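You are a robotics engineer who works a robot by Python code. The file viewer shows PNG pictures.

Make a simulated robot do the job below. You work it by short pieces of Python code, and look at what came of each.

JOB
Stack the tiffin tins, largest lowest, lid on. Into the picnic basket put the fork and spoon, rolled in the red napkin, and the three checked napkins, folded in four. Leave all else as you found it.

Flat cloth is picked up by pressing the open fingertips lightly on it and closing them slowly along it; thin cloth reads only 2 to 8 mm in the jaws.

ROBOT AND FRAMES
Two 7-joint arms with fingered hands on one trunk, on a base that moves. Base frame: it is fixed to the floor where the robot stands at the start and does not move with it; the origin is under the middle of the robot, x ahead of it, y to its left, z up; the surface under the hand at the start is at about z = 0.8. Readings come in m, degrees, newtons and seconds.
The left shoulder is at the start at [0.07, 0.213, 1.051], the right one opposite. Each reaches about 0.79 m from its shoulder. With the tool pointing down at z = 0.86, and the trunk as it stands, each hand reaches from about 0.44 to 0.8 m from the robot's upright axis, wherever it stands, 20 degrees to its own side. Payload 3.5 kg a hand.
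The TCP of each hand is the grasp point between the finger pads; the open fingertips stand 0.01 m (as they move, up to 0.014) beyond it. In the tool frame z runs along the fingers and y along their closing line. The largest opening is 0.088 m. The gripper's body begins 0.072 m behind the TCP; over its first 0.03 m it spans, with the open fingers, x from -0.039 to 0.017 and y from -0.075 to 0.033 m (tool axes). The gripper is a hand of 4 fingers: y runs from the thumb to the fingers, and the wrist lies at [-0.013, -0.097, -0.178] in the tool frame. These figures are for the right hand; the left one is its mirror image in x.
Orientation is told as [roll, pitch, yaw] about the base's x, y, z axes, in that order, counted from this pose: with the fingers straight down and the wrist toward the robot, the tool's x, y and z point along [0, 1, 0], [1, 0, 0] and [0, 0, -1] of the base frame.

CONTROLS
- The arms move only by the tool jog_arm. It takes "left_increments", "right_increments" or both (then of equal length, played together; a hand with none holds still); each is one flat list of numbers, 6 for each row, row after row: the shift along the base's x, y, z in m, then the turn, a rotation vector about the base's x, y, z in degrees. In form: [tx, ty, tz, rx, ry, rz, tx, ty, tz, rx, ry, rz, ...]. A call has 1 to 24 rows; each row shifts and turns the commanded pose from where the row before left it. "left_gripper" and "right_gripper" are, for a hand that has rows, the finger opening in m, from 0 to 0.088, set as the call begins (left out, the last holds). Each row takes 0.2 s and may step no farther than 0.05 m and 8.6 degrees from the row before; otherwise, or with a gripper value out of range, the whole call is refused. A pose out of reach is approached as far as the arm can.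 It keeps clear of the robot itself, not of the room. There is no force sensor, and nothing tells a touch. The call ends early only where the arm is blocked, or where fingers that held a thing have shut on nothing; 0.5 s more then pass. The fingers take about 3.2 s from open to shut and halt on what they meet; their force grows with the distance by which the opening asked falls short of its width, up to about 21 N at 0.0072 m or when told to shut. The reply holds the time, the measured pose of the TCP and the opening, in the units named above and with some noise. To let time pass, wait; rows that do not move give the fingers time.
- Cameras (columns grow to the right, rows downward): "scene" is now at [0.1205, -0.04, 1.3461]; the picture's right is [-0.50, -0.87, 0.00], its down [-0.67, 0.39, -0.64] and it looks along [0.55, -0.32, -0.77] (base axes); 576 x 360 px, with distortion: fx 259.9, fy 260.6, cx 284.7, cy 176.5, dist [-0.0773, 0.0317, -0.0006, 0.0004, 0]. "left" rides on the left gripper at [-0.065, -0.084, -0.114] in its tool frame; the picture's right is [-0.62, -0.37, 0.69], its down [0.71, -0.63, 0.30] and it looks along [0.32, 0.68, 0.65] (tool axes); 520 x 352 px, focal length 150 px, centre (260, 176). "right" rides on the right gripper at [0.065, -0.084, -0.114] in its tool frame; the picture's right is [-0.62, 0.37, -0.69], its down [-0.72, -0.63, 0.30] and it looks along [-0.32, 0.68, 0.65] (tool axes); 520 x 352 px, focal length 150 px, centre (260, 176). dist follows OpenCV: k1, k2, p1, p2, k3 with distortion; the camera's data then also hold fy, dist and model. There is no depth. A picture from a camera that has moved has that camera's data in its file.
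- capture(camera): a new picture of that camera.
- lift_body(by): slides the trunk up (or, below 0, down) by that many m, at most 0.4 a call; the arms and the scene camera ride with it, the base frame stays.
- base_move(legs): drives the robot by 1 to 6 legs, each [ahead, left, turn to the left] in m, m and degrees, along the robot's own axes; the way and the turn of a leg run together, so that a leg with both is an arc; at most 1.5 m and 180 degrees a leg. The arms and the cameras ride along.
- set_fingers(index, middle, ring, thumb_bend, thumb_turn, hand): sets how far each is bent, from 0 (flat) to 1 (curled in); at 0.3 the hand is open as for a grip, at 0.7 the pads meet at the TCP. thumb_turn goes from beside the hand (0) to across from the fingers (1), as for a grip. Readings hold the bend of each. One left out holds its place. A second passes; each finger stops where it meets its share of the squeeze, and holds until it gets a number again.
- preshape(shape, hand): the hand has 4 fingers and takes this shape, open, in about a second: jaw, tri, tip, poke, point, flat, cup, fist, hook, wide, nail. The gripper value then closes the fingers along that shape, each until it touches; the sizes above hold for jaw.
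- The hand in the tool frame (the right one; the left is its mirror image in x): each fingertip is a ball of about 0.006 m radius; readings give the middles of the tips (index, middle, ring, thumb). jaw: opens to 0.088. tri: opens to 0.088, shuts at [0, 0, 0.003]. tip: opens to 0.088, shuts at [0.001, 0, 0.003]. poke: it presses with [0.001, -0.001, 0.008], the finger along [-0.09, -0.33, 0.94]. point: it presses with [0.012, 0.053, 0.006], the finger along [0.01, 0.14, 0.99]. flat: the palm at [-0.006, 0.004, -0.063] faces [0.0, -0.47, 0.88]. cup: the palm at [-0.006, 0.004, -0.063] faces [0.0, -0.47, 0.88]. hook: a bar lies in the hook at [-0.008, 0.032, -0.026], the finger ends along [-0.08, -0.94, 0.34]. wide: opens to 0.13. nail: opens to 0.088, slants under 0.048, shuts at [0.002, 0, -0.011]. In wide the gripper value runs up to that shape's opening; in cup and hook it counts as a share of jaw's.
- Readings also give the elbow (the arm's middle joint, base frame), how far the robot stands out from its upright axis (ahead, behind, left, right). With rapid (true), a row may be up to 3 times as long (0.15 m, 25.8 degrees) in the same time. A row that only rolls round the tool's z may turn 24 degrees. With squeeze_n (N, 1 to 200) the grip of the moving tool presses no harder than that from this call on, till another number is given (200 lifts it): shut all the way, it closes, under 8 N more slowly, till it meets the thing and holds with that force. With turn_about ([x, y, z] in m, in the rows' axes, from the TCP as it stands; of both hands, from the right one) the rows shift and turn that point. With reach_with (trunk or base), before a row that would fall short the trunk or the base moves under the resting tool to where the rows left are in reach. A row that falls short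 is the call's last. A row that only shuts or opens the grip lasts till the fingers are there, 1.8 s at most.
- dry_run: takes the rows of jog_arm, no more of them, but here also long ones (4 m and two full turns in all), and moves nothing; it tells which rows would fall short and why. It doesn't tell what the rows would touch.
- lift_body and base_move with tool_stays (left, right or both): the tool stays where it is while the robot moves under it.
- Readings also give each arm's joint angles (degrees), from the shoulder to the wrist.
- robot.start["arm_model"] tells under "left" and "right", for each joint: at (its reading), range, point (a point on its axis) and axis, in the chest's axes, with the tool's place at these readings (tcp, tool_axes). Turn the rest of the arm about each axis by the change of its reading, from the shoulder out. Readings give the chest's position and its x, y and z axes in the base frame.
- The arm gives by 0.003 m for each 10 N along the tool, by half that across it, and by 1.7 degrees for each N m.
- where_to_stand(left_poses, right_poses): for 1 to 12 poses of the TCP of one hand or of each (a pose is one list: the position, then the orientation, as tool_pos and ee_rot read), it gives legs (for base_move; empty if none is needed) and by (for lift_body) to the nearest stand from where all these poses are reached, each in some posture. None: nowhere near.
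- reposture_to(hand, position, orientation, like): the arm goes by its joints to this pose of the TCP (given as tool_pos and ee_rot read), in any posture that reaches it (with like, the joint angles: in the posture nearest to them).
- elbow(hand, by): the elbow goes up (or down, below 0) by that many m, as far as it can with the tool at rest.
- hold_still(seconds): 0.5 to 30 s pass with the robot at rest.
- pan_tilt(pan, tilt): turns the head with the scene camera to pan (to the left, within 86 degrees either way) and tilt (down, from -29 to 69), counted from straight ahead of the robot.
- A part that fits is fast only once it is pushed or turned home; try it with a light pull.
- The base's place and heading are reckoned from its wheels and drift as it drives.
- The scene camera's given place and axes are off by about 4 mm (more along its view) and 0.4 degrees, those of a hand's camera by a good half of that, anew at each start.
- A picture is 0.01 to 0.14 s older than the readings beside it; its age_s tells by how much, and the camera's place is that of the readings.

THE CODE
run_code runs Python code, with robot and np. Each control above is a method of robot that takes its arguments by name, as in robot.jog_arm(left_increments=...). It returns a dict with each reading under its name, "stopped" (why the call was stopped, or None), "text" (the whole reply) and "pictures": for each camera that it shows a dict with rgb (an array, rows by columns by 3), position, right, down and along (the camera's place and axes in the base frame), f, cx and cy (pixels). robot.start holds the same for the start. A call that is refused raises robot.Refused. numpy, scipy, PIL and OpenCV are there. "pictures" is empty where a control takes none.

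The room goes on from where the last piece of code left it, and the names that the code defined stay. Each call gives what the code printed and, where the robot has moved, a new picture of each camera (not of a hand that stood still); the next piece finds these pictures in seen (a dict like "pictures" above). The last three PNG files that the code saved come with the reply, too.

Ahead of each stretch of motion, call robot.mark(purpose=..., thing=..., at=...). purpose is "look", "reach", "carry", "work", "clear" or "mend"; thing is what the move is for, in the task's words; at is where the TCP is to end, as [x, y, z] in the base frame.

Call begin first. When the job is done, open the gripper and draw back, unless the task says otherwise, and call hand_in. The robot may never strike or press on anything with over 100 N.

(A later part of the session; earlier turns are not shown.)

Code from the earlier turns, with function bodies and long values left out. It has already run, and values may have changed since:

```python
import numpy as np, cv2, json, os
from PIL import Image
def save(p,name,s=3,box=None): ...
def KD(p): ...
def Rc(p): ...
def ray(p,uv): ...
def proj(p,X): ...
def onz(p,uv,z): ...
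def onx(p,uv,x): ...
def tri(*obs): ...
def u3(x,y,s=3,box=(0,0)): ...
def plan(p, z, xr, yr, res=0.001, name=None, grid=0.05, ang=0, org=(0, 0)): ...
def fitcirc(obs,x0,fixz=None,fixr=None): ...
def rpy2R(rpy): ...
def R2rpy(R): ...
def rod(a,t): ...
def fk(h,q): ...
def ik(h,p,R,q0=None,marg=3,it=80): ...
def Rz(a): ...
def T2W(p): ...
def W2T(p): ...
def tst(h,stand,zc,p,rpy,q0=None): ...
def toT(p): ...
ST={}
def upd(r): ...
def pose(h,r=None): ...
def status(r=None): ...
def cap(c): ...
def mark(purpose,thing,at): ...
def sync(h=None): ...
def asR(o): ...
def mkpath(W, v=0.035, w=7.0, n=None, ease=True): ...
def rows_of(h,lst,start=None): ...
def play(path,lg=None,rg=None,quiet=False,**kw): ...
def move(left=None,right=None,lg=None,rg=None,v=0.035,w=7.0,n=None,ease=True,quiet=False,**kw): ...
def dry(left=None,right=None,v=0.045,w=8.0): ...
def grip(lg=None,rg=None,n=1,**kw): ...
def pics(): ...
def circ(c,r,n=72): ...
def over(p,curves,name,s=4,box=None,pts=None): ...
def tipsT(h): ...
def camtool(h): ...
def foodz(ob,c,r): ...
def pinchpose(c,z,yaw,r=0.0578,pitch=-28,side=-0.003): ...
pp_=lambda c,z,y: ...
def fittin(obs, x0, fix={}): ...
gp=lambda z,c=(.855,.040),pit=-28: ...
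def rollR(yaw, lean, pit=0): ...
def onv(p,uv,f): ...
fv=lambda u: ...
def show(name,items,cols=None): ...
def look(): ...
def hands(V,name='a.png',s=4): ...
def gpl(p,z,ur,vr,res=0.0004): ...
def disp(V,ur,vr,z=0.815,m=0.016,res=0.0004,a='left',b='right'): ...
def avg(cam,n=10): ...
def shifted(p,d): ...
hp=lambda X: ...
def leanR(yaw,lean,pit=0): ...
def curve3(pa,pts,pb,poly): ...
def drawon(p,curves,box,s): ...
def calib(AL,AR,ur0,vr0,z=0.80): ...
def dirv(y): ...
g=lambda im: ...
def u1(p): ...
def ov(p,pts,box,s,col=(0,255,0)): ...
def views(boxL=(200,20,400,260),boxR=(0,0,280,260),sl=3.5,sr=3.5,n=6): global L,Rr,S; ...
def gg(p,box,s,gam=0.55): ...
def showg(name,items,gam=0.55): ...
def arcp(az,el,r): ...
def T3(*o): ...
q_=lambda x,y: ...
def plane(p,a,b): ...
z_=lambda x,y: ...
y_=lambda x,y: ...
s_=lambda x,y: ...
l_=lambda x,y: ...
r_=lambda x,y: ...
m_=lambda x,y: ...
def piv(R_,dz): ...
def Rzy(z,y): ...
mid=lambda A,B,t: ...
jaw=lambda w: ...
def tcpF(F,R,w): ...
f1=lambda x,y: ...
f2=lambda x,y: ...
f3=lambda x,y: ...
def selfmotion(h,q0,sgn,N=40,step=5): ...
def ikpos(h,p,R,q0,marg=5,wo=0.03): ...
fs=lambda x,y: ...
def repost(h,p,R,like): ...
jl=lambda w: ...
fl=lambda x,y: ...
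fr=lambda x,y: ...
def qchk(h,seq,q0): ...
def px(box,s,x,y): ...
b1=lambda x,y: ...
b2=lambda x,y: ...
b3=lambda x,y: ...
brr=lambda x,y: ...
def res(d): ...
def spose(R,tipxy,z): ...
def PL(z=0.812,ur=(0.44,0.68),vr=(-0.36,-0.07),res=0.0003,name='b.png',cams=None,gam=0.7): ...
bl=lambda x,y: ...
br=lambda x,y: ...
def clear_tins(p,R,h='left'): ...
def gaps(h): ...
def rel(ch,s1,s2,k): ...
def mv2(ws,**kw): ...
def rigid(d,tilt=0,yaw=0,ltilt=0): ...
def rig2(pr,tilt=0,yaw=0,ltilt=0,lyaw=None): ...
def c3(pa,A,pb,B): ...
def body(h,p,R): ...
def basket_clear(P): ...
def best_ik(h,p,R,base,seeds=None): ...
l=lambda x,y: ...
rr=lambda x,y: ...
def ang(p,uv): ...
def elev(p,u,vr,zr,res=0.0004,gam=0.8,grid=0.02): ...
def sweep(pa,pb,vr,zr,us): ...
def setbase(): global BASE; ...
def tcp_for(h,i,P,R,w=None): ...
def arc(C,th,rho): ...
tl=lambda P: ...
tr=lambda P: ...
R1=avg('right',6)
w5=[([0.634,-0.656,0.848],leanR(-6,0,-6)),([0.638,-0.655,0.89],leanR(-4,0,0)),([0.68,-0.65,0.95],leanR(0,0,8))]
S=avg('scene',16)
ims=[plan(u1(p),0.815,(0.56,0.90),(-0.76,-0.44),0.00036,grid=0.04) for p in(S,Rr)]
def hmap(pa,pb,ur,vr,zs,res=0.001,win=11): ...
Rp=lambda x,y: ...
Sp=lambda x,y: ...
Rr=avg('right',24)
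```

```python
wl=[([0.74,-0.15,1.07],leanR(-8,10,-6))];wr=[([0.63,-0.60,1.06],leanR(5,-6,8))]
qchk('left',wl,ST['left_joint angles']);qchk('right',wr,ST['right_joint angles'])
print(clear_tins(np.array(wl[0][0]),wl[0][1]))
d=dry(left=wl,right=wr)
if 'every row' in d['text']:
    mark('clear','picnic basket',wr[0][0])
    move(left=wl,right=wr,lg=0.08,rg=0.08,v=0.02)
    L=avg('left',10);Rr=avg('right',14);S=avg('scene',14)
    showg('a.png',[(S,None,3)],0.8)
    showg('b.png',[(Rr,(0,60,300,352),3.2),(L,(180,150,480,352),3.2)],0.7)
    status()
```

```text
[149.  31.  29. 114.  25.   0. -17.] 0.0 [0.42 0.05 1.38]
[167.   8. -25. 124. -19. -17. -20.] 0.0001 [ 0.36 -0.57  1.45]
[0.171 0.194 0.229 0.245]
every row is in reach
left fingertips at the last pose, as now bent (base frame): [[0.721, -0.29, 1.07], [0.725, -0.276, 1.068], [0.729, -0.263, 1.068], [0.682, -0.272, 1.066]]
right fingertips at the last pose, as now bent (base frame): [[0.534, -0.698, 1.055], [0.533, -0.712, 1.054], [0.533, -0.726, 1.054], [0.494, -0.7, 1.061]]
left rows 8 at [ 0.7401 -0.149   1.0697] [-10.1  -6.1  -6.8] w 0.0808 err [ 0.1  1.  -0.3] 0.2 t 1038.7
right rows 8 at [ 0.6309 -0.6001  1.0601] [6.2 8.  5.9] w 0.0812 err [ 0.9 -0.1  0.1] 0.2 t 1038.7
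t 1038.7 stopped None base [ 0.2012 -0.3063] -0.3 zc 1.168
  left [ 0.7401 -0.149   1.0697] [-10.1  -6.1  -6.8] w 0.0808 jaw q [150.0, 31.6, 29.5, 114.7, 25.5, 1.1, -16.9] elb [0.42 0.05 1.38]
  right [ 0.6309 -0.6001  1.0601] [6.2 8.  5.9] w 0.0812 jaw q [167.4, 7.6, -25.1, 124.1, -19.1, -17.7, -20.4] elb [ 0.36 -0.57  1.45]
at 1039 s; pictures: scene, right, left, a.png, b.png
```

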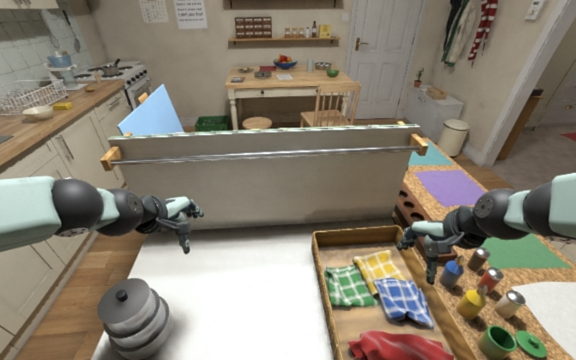

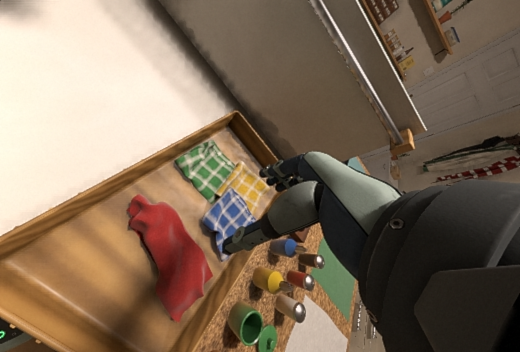

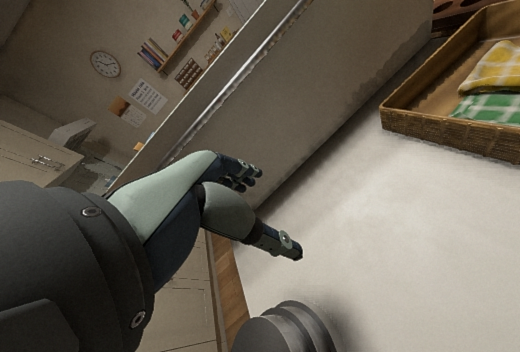

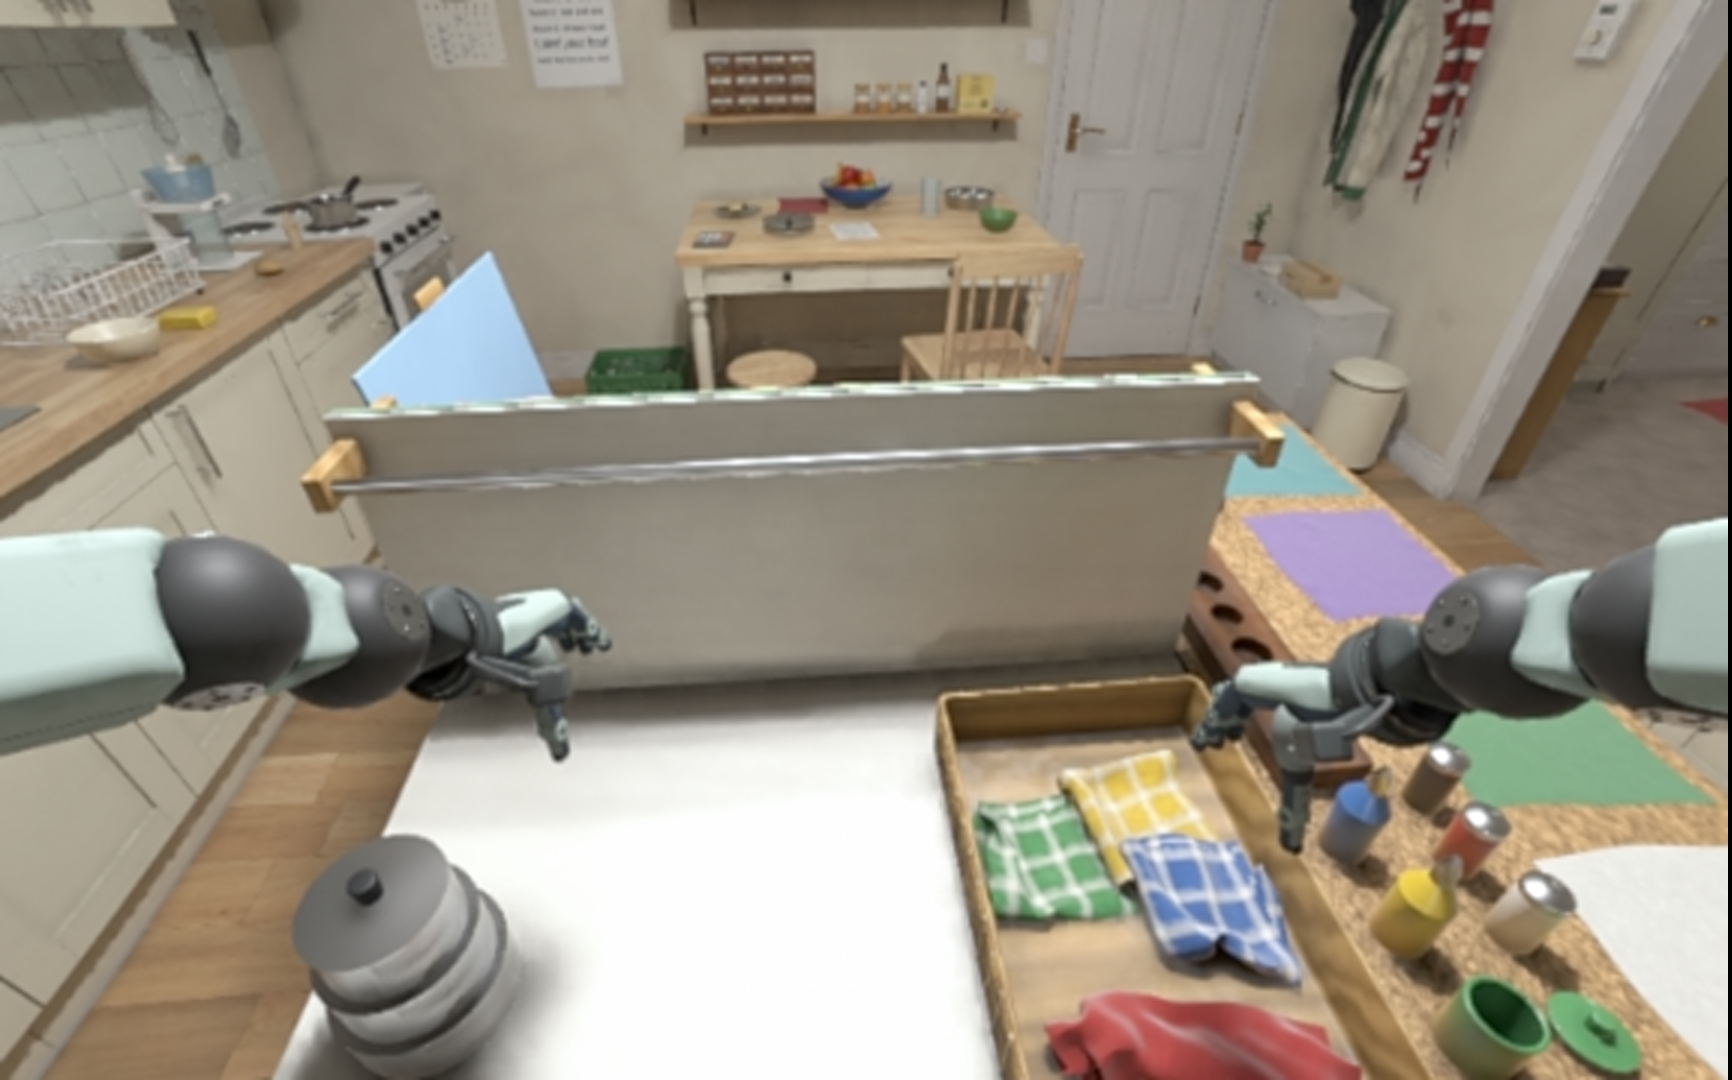

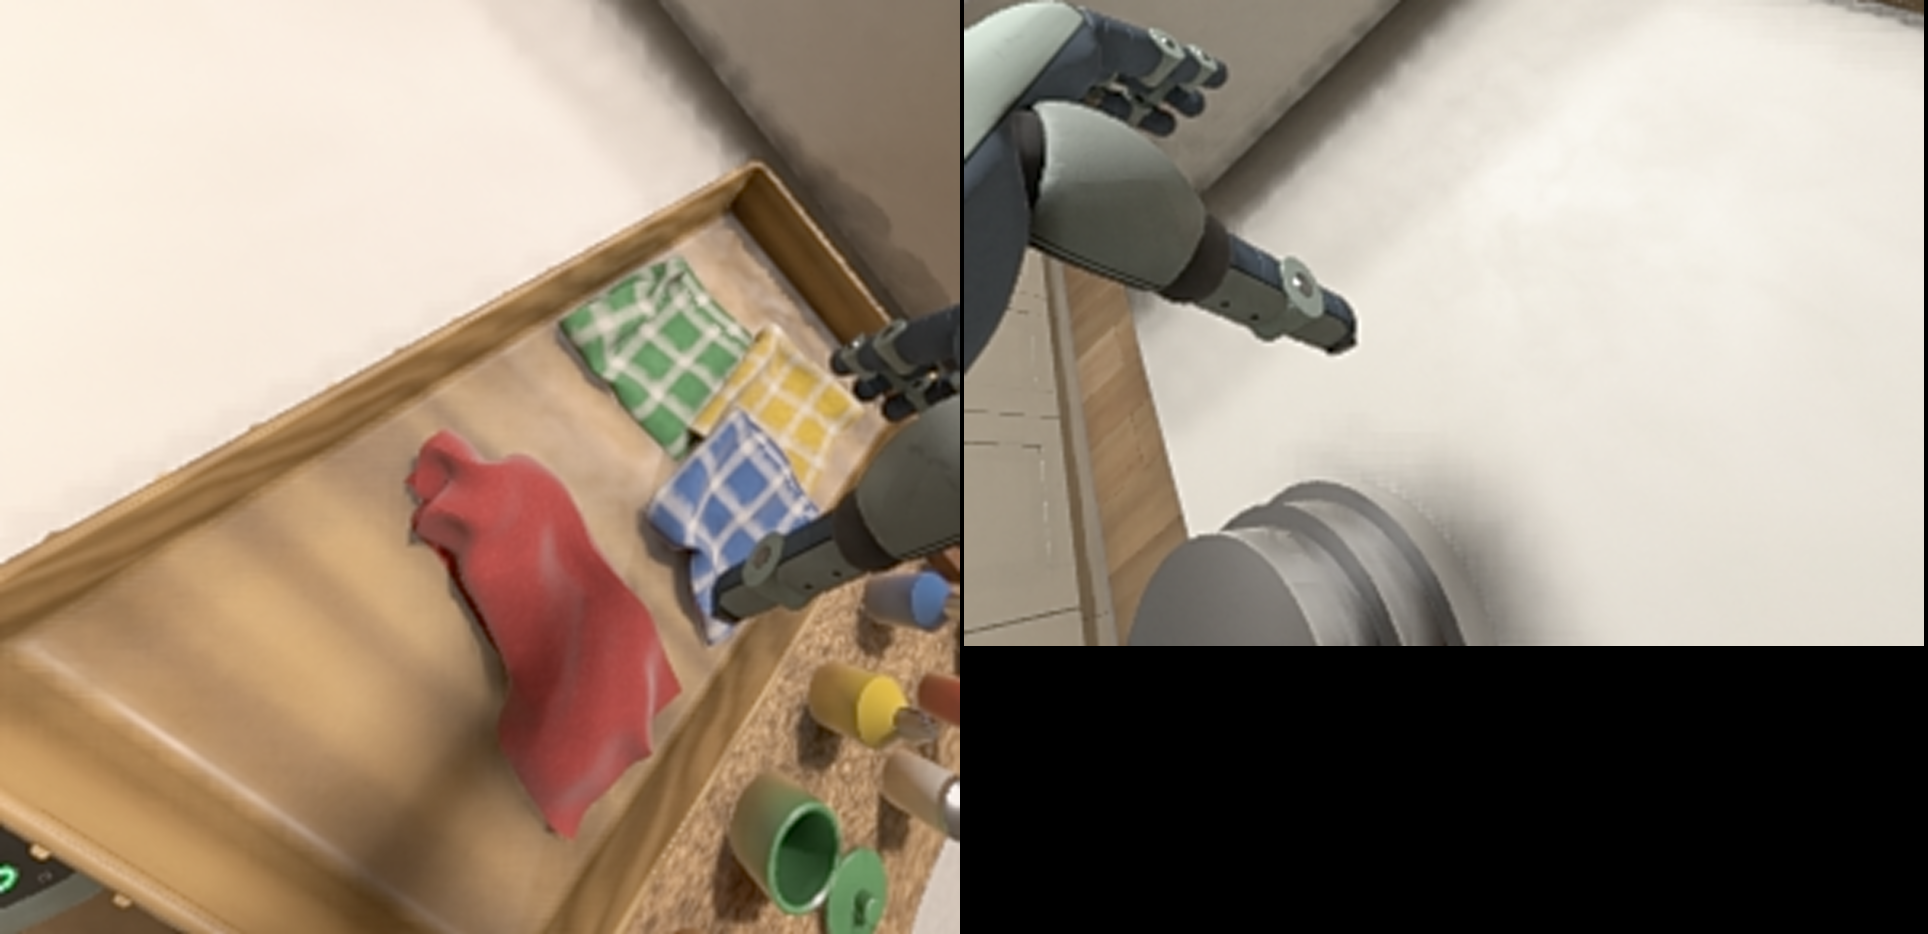

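```python
p0=robot.start['pictures']['scene']
try:
    q=dict(p0)
    for k in('position',): q[k]=np.array(W2T(p0[k]))
    for k in('right','down','along'): q[k]=np.array(W2T(p0[k]))-np.array(W2T([0,0,0]))
    ims=[plan(q,0.80,(0.40,1.05),(-1.15,-0.40),0.0008,grid=0.1),plan(u1(S),0.80,(0.40,1.05),(-1.15,-0.40),0.0008,grid=0.1)]
    Image.fromarray(np.hstack(ims)).save('a.png')
except Exception as e: print(e)
showg('b.png',[(S,(85,265,190,360),8)],0.9)
```

```text
at 1039 s; pictures: a.png, b.png
```

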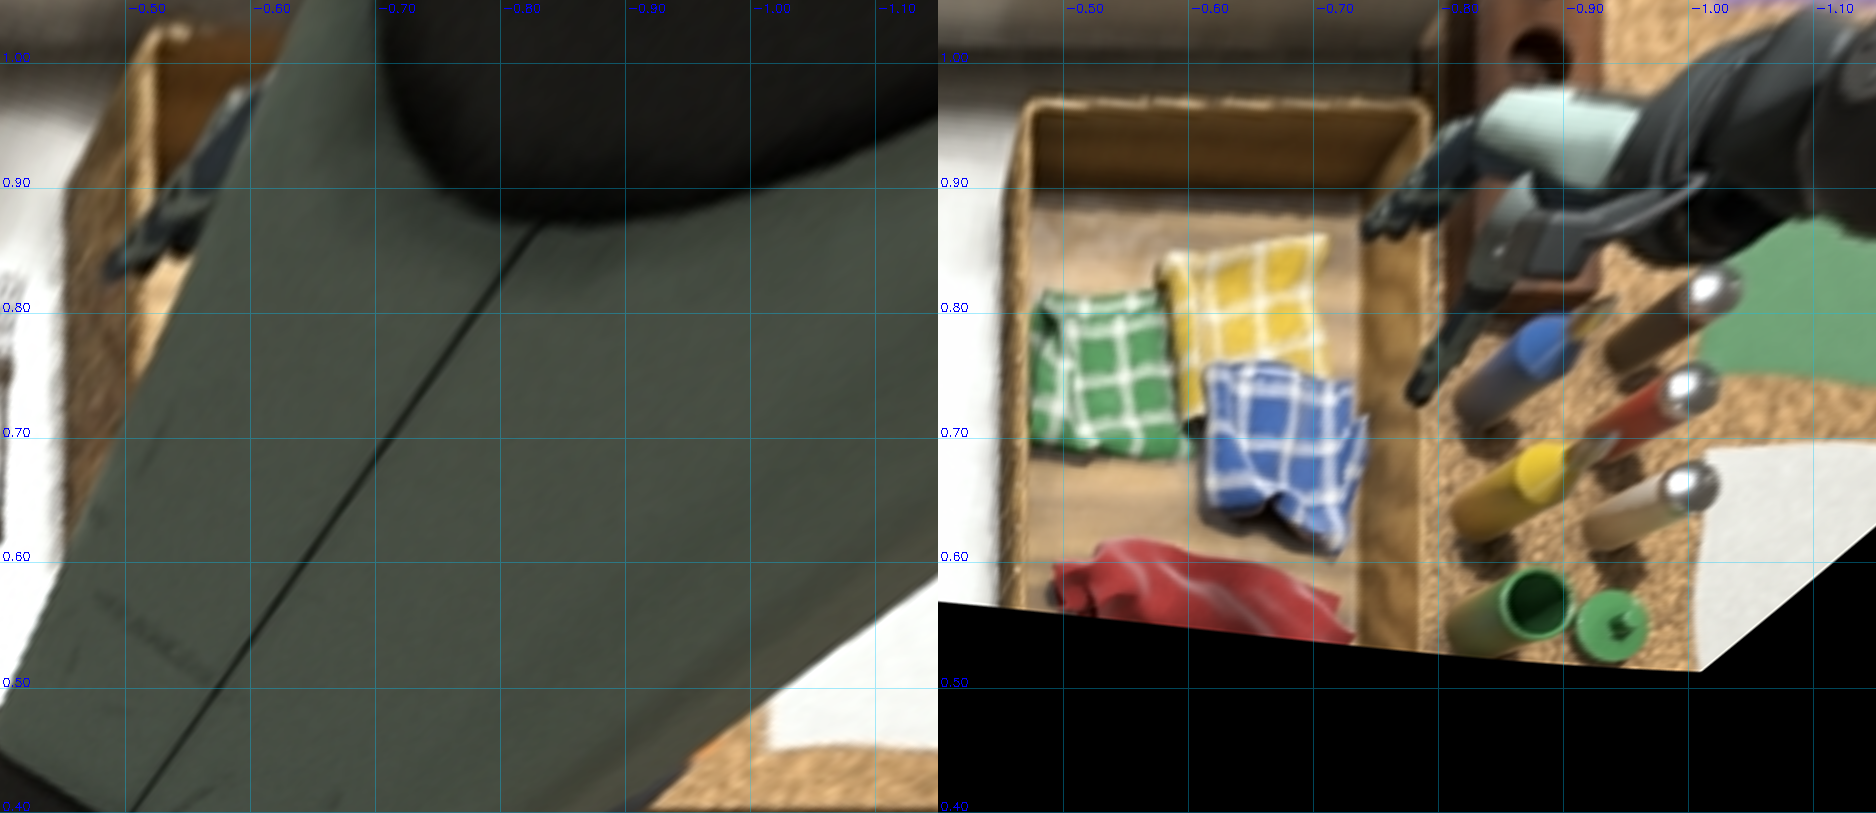

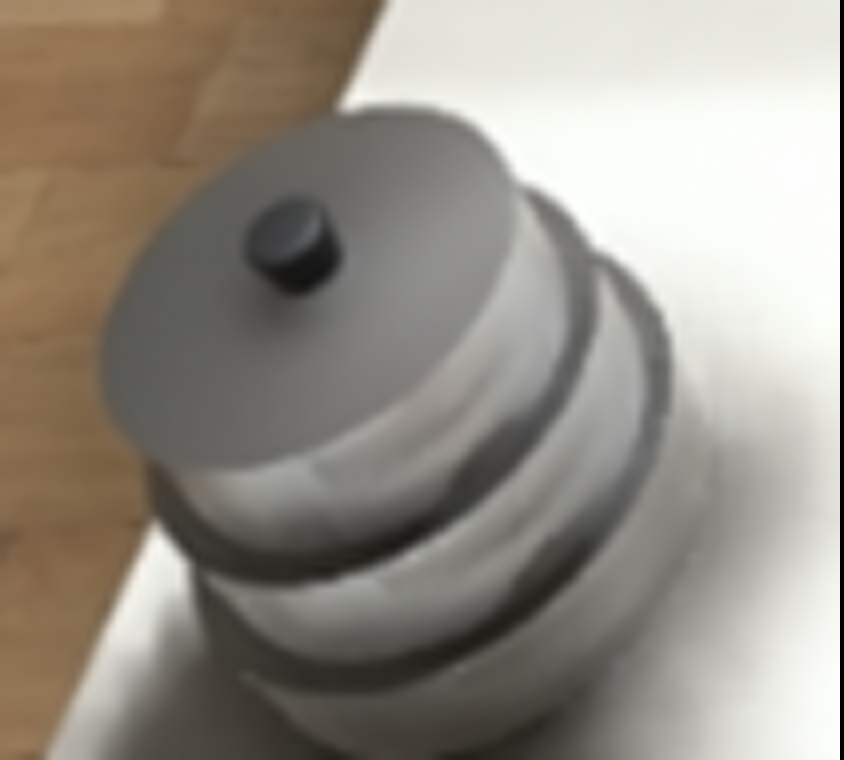

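Request:
hand_in()

```text
Handed in.
```

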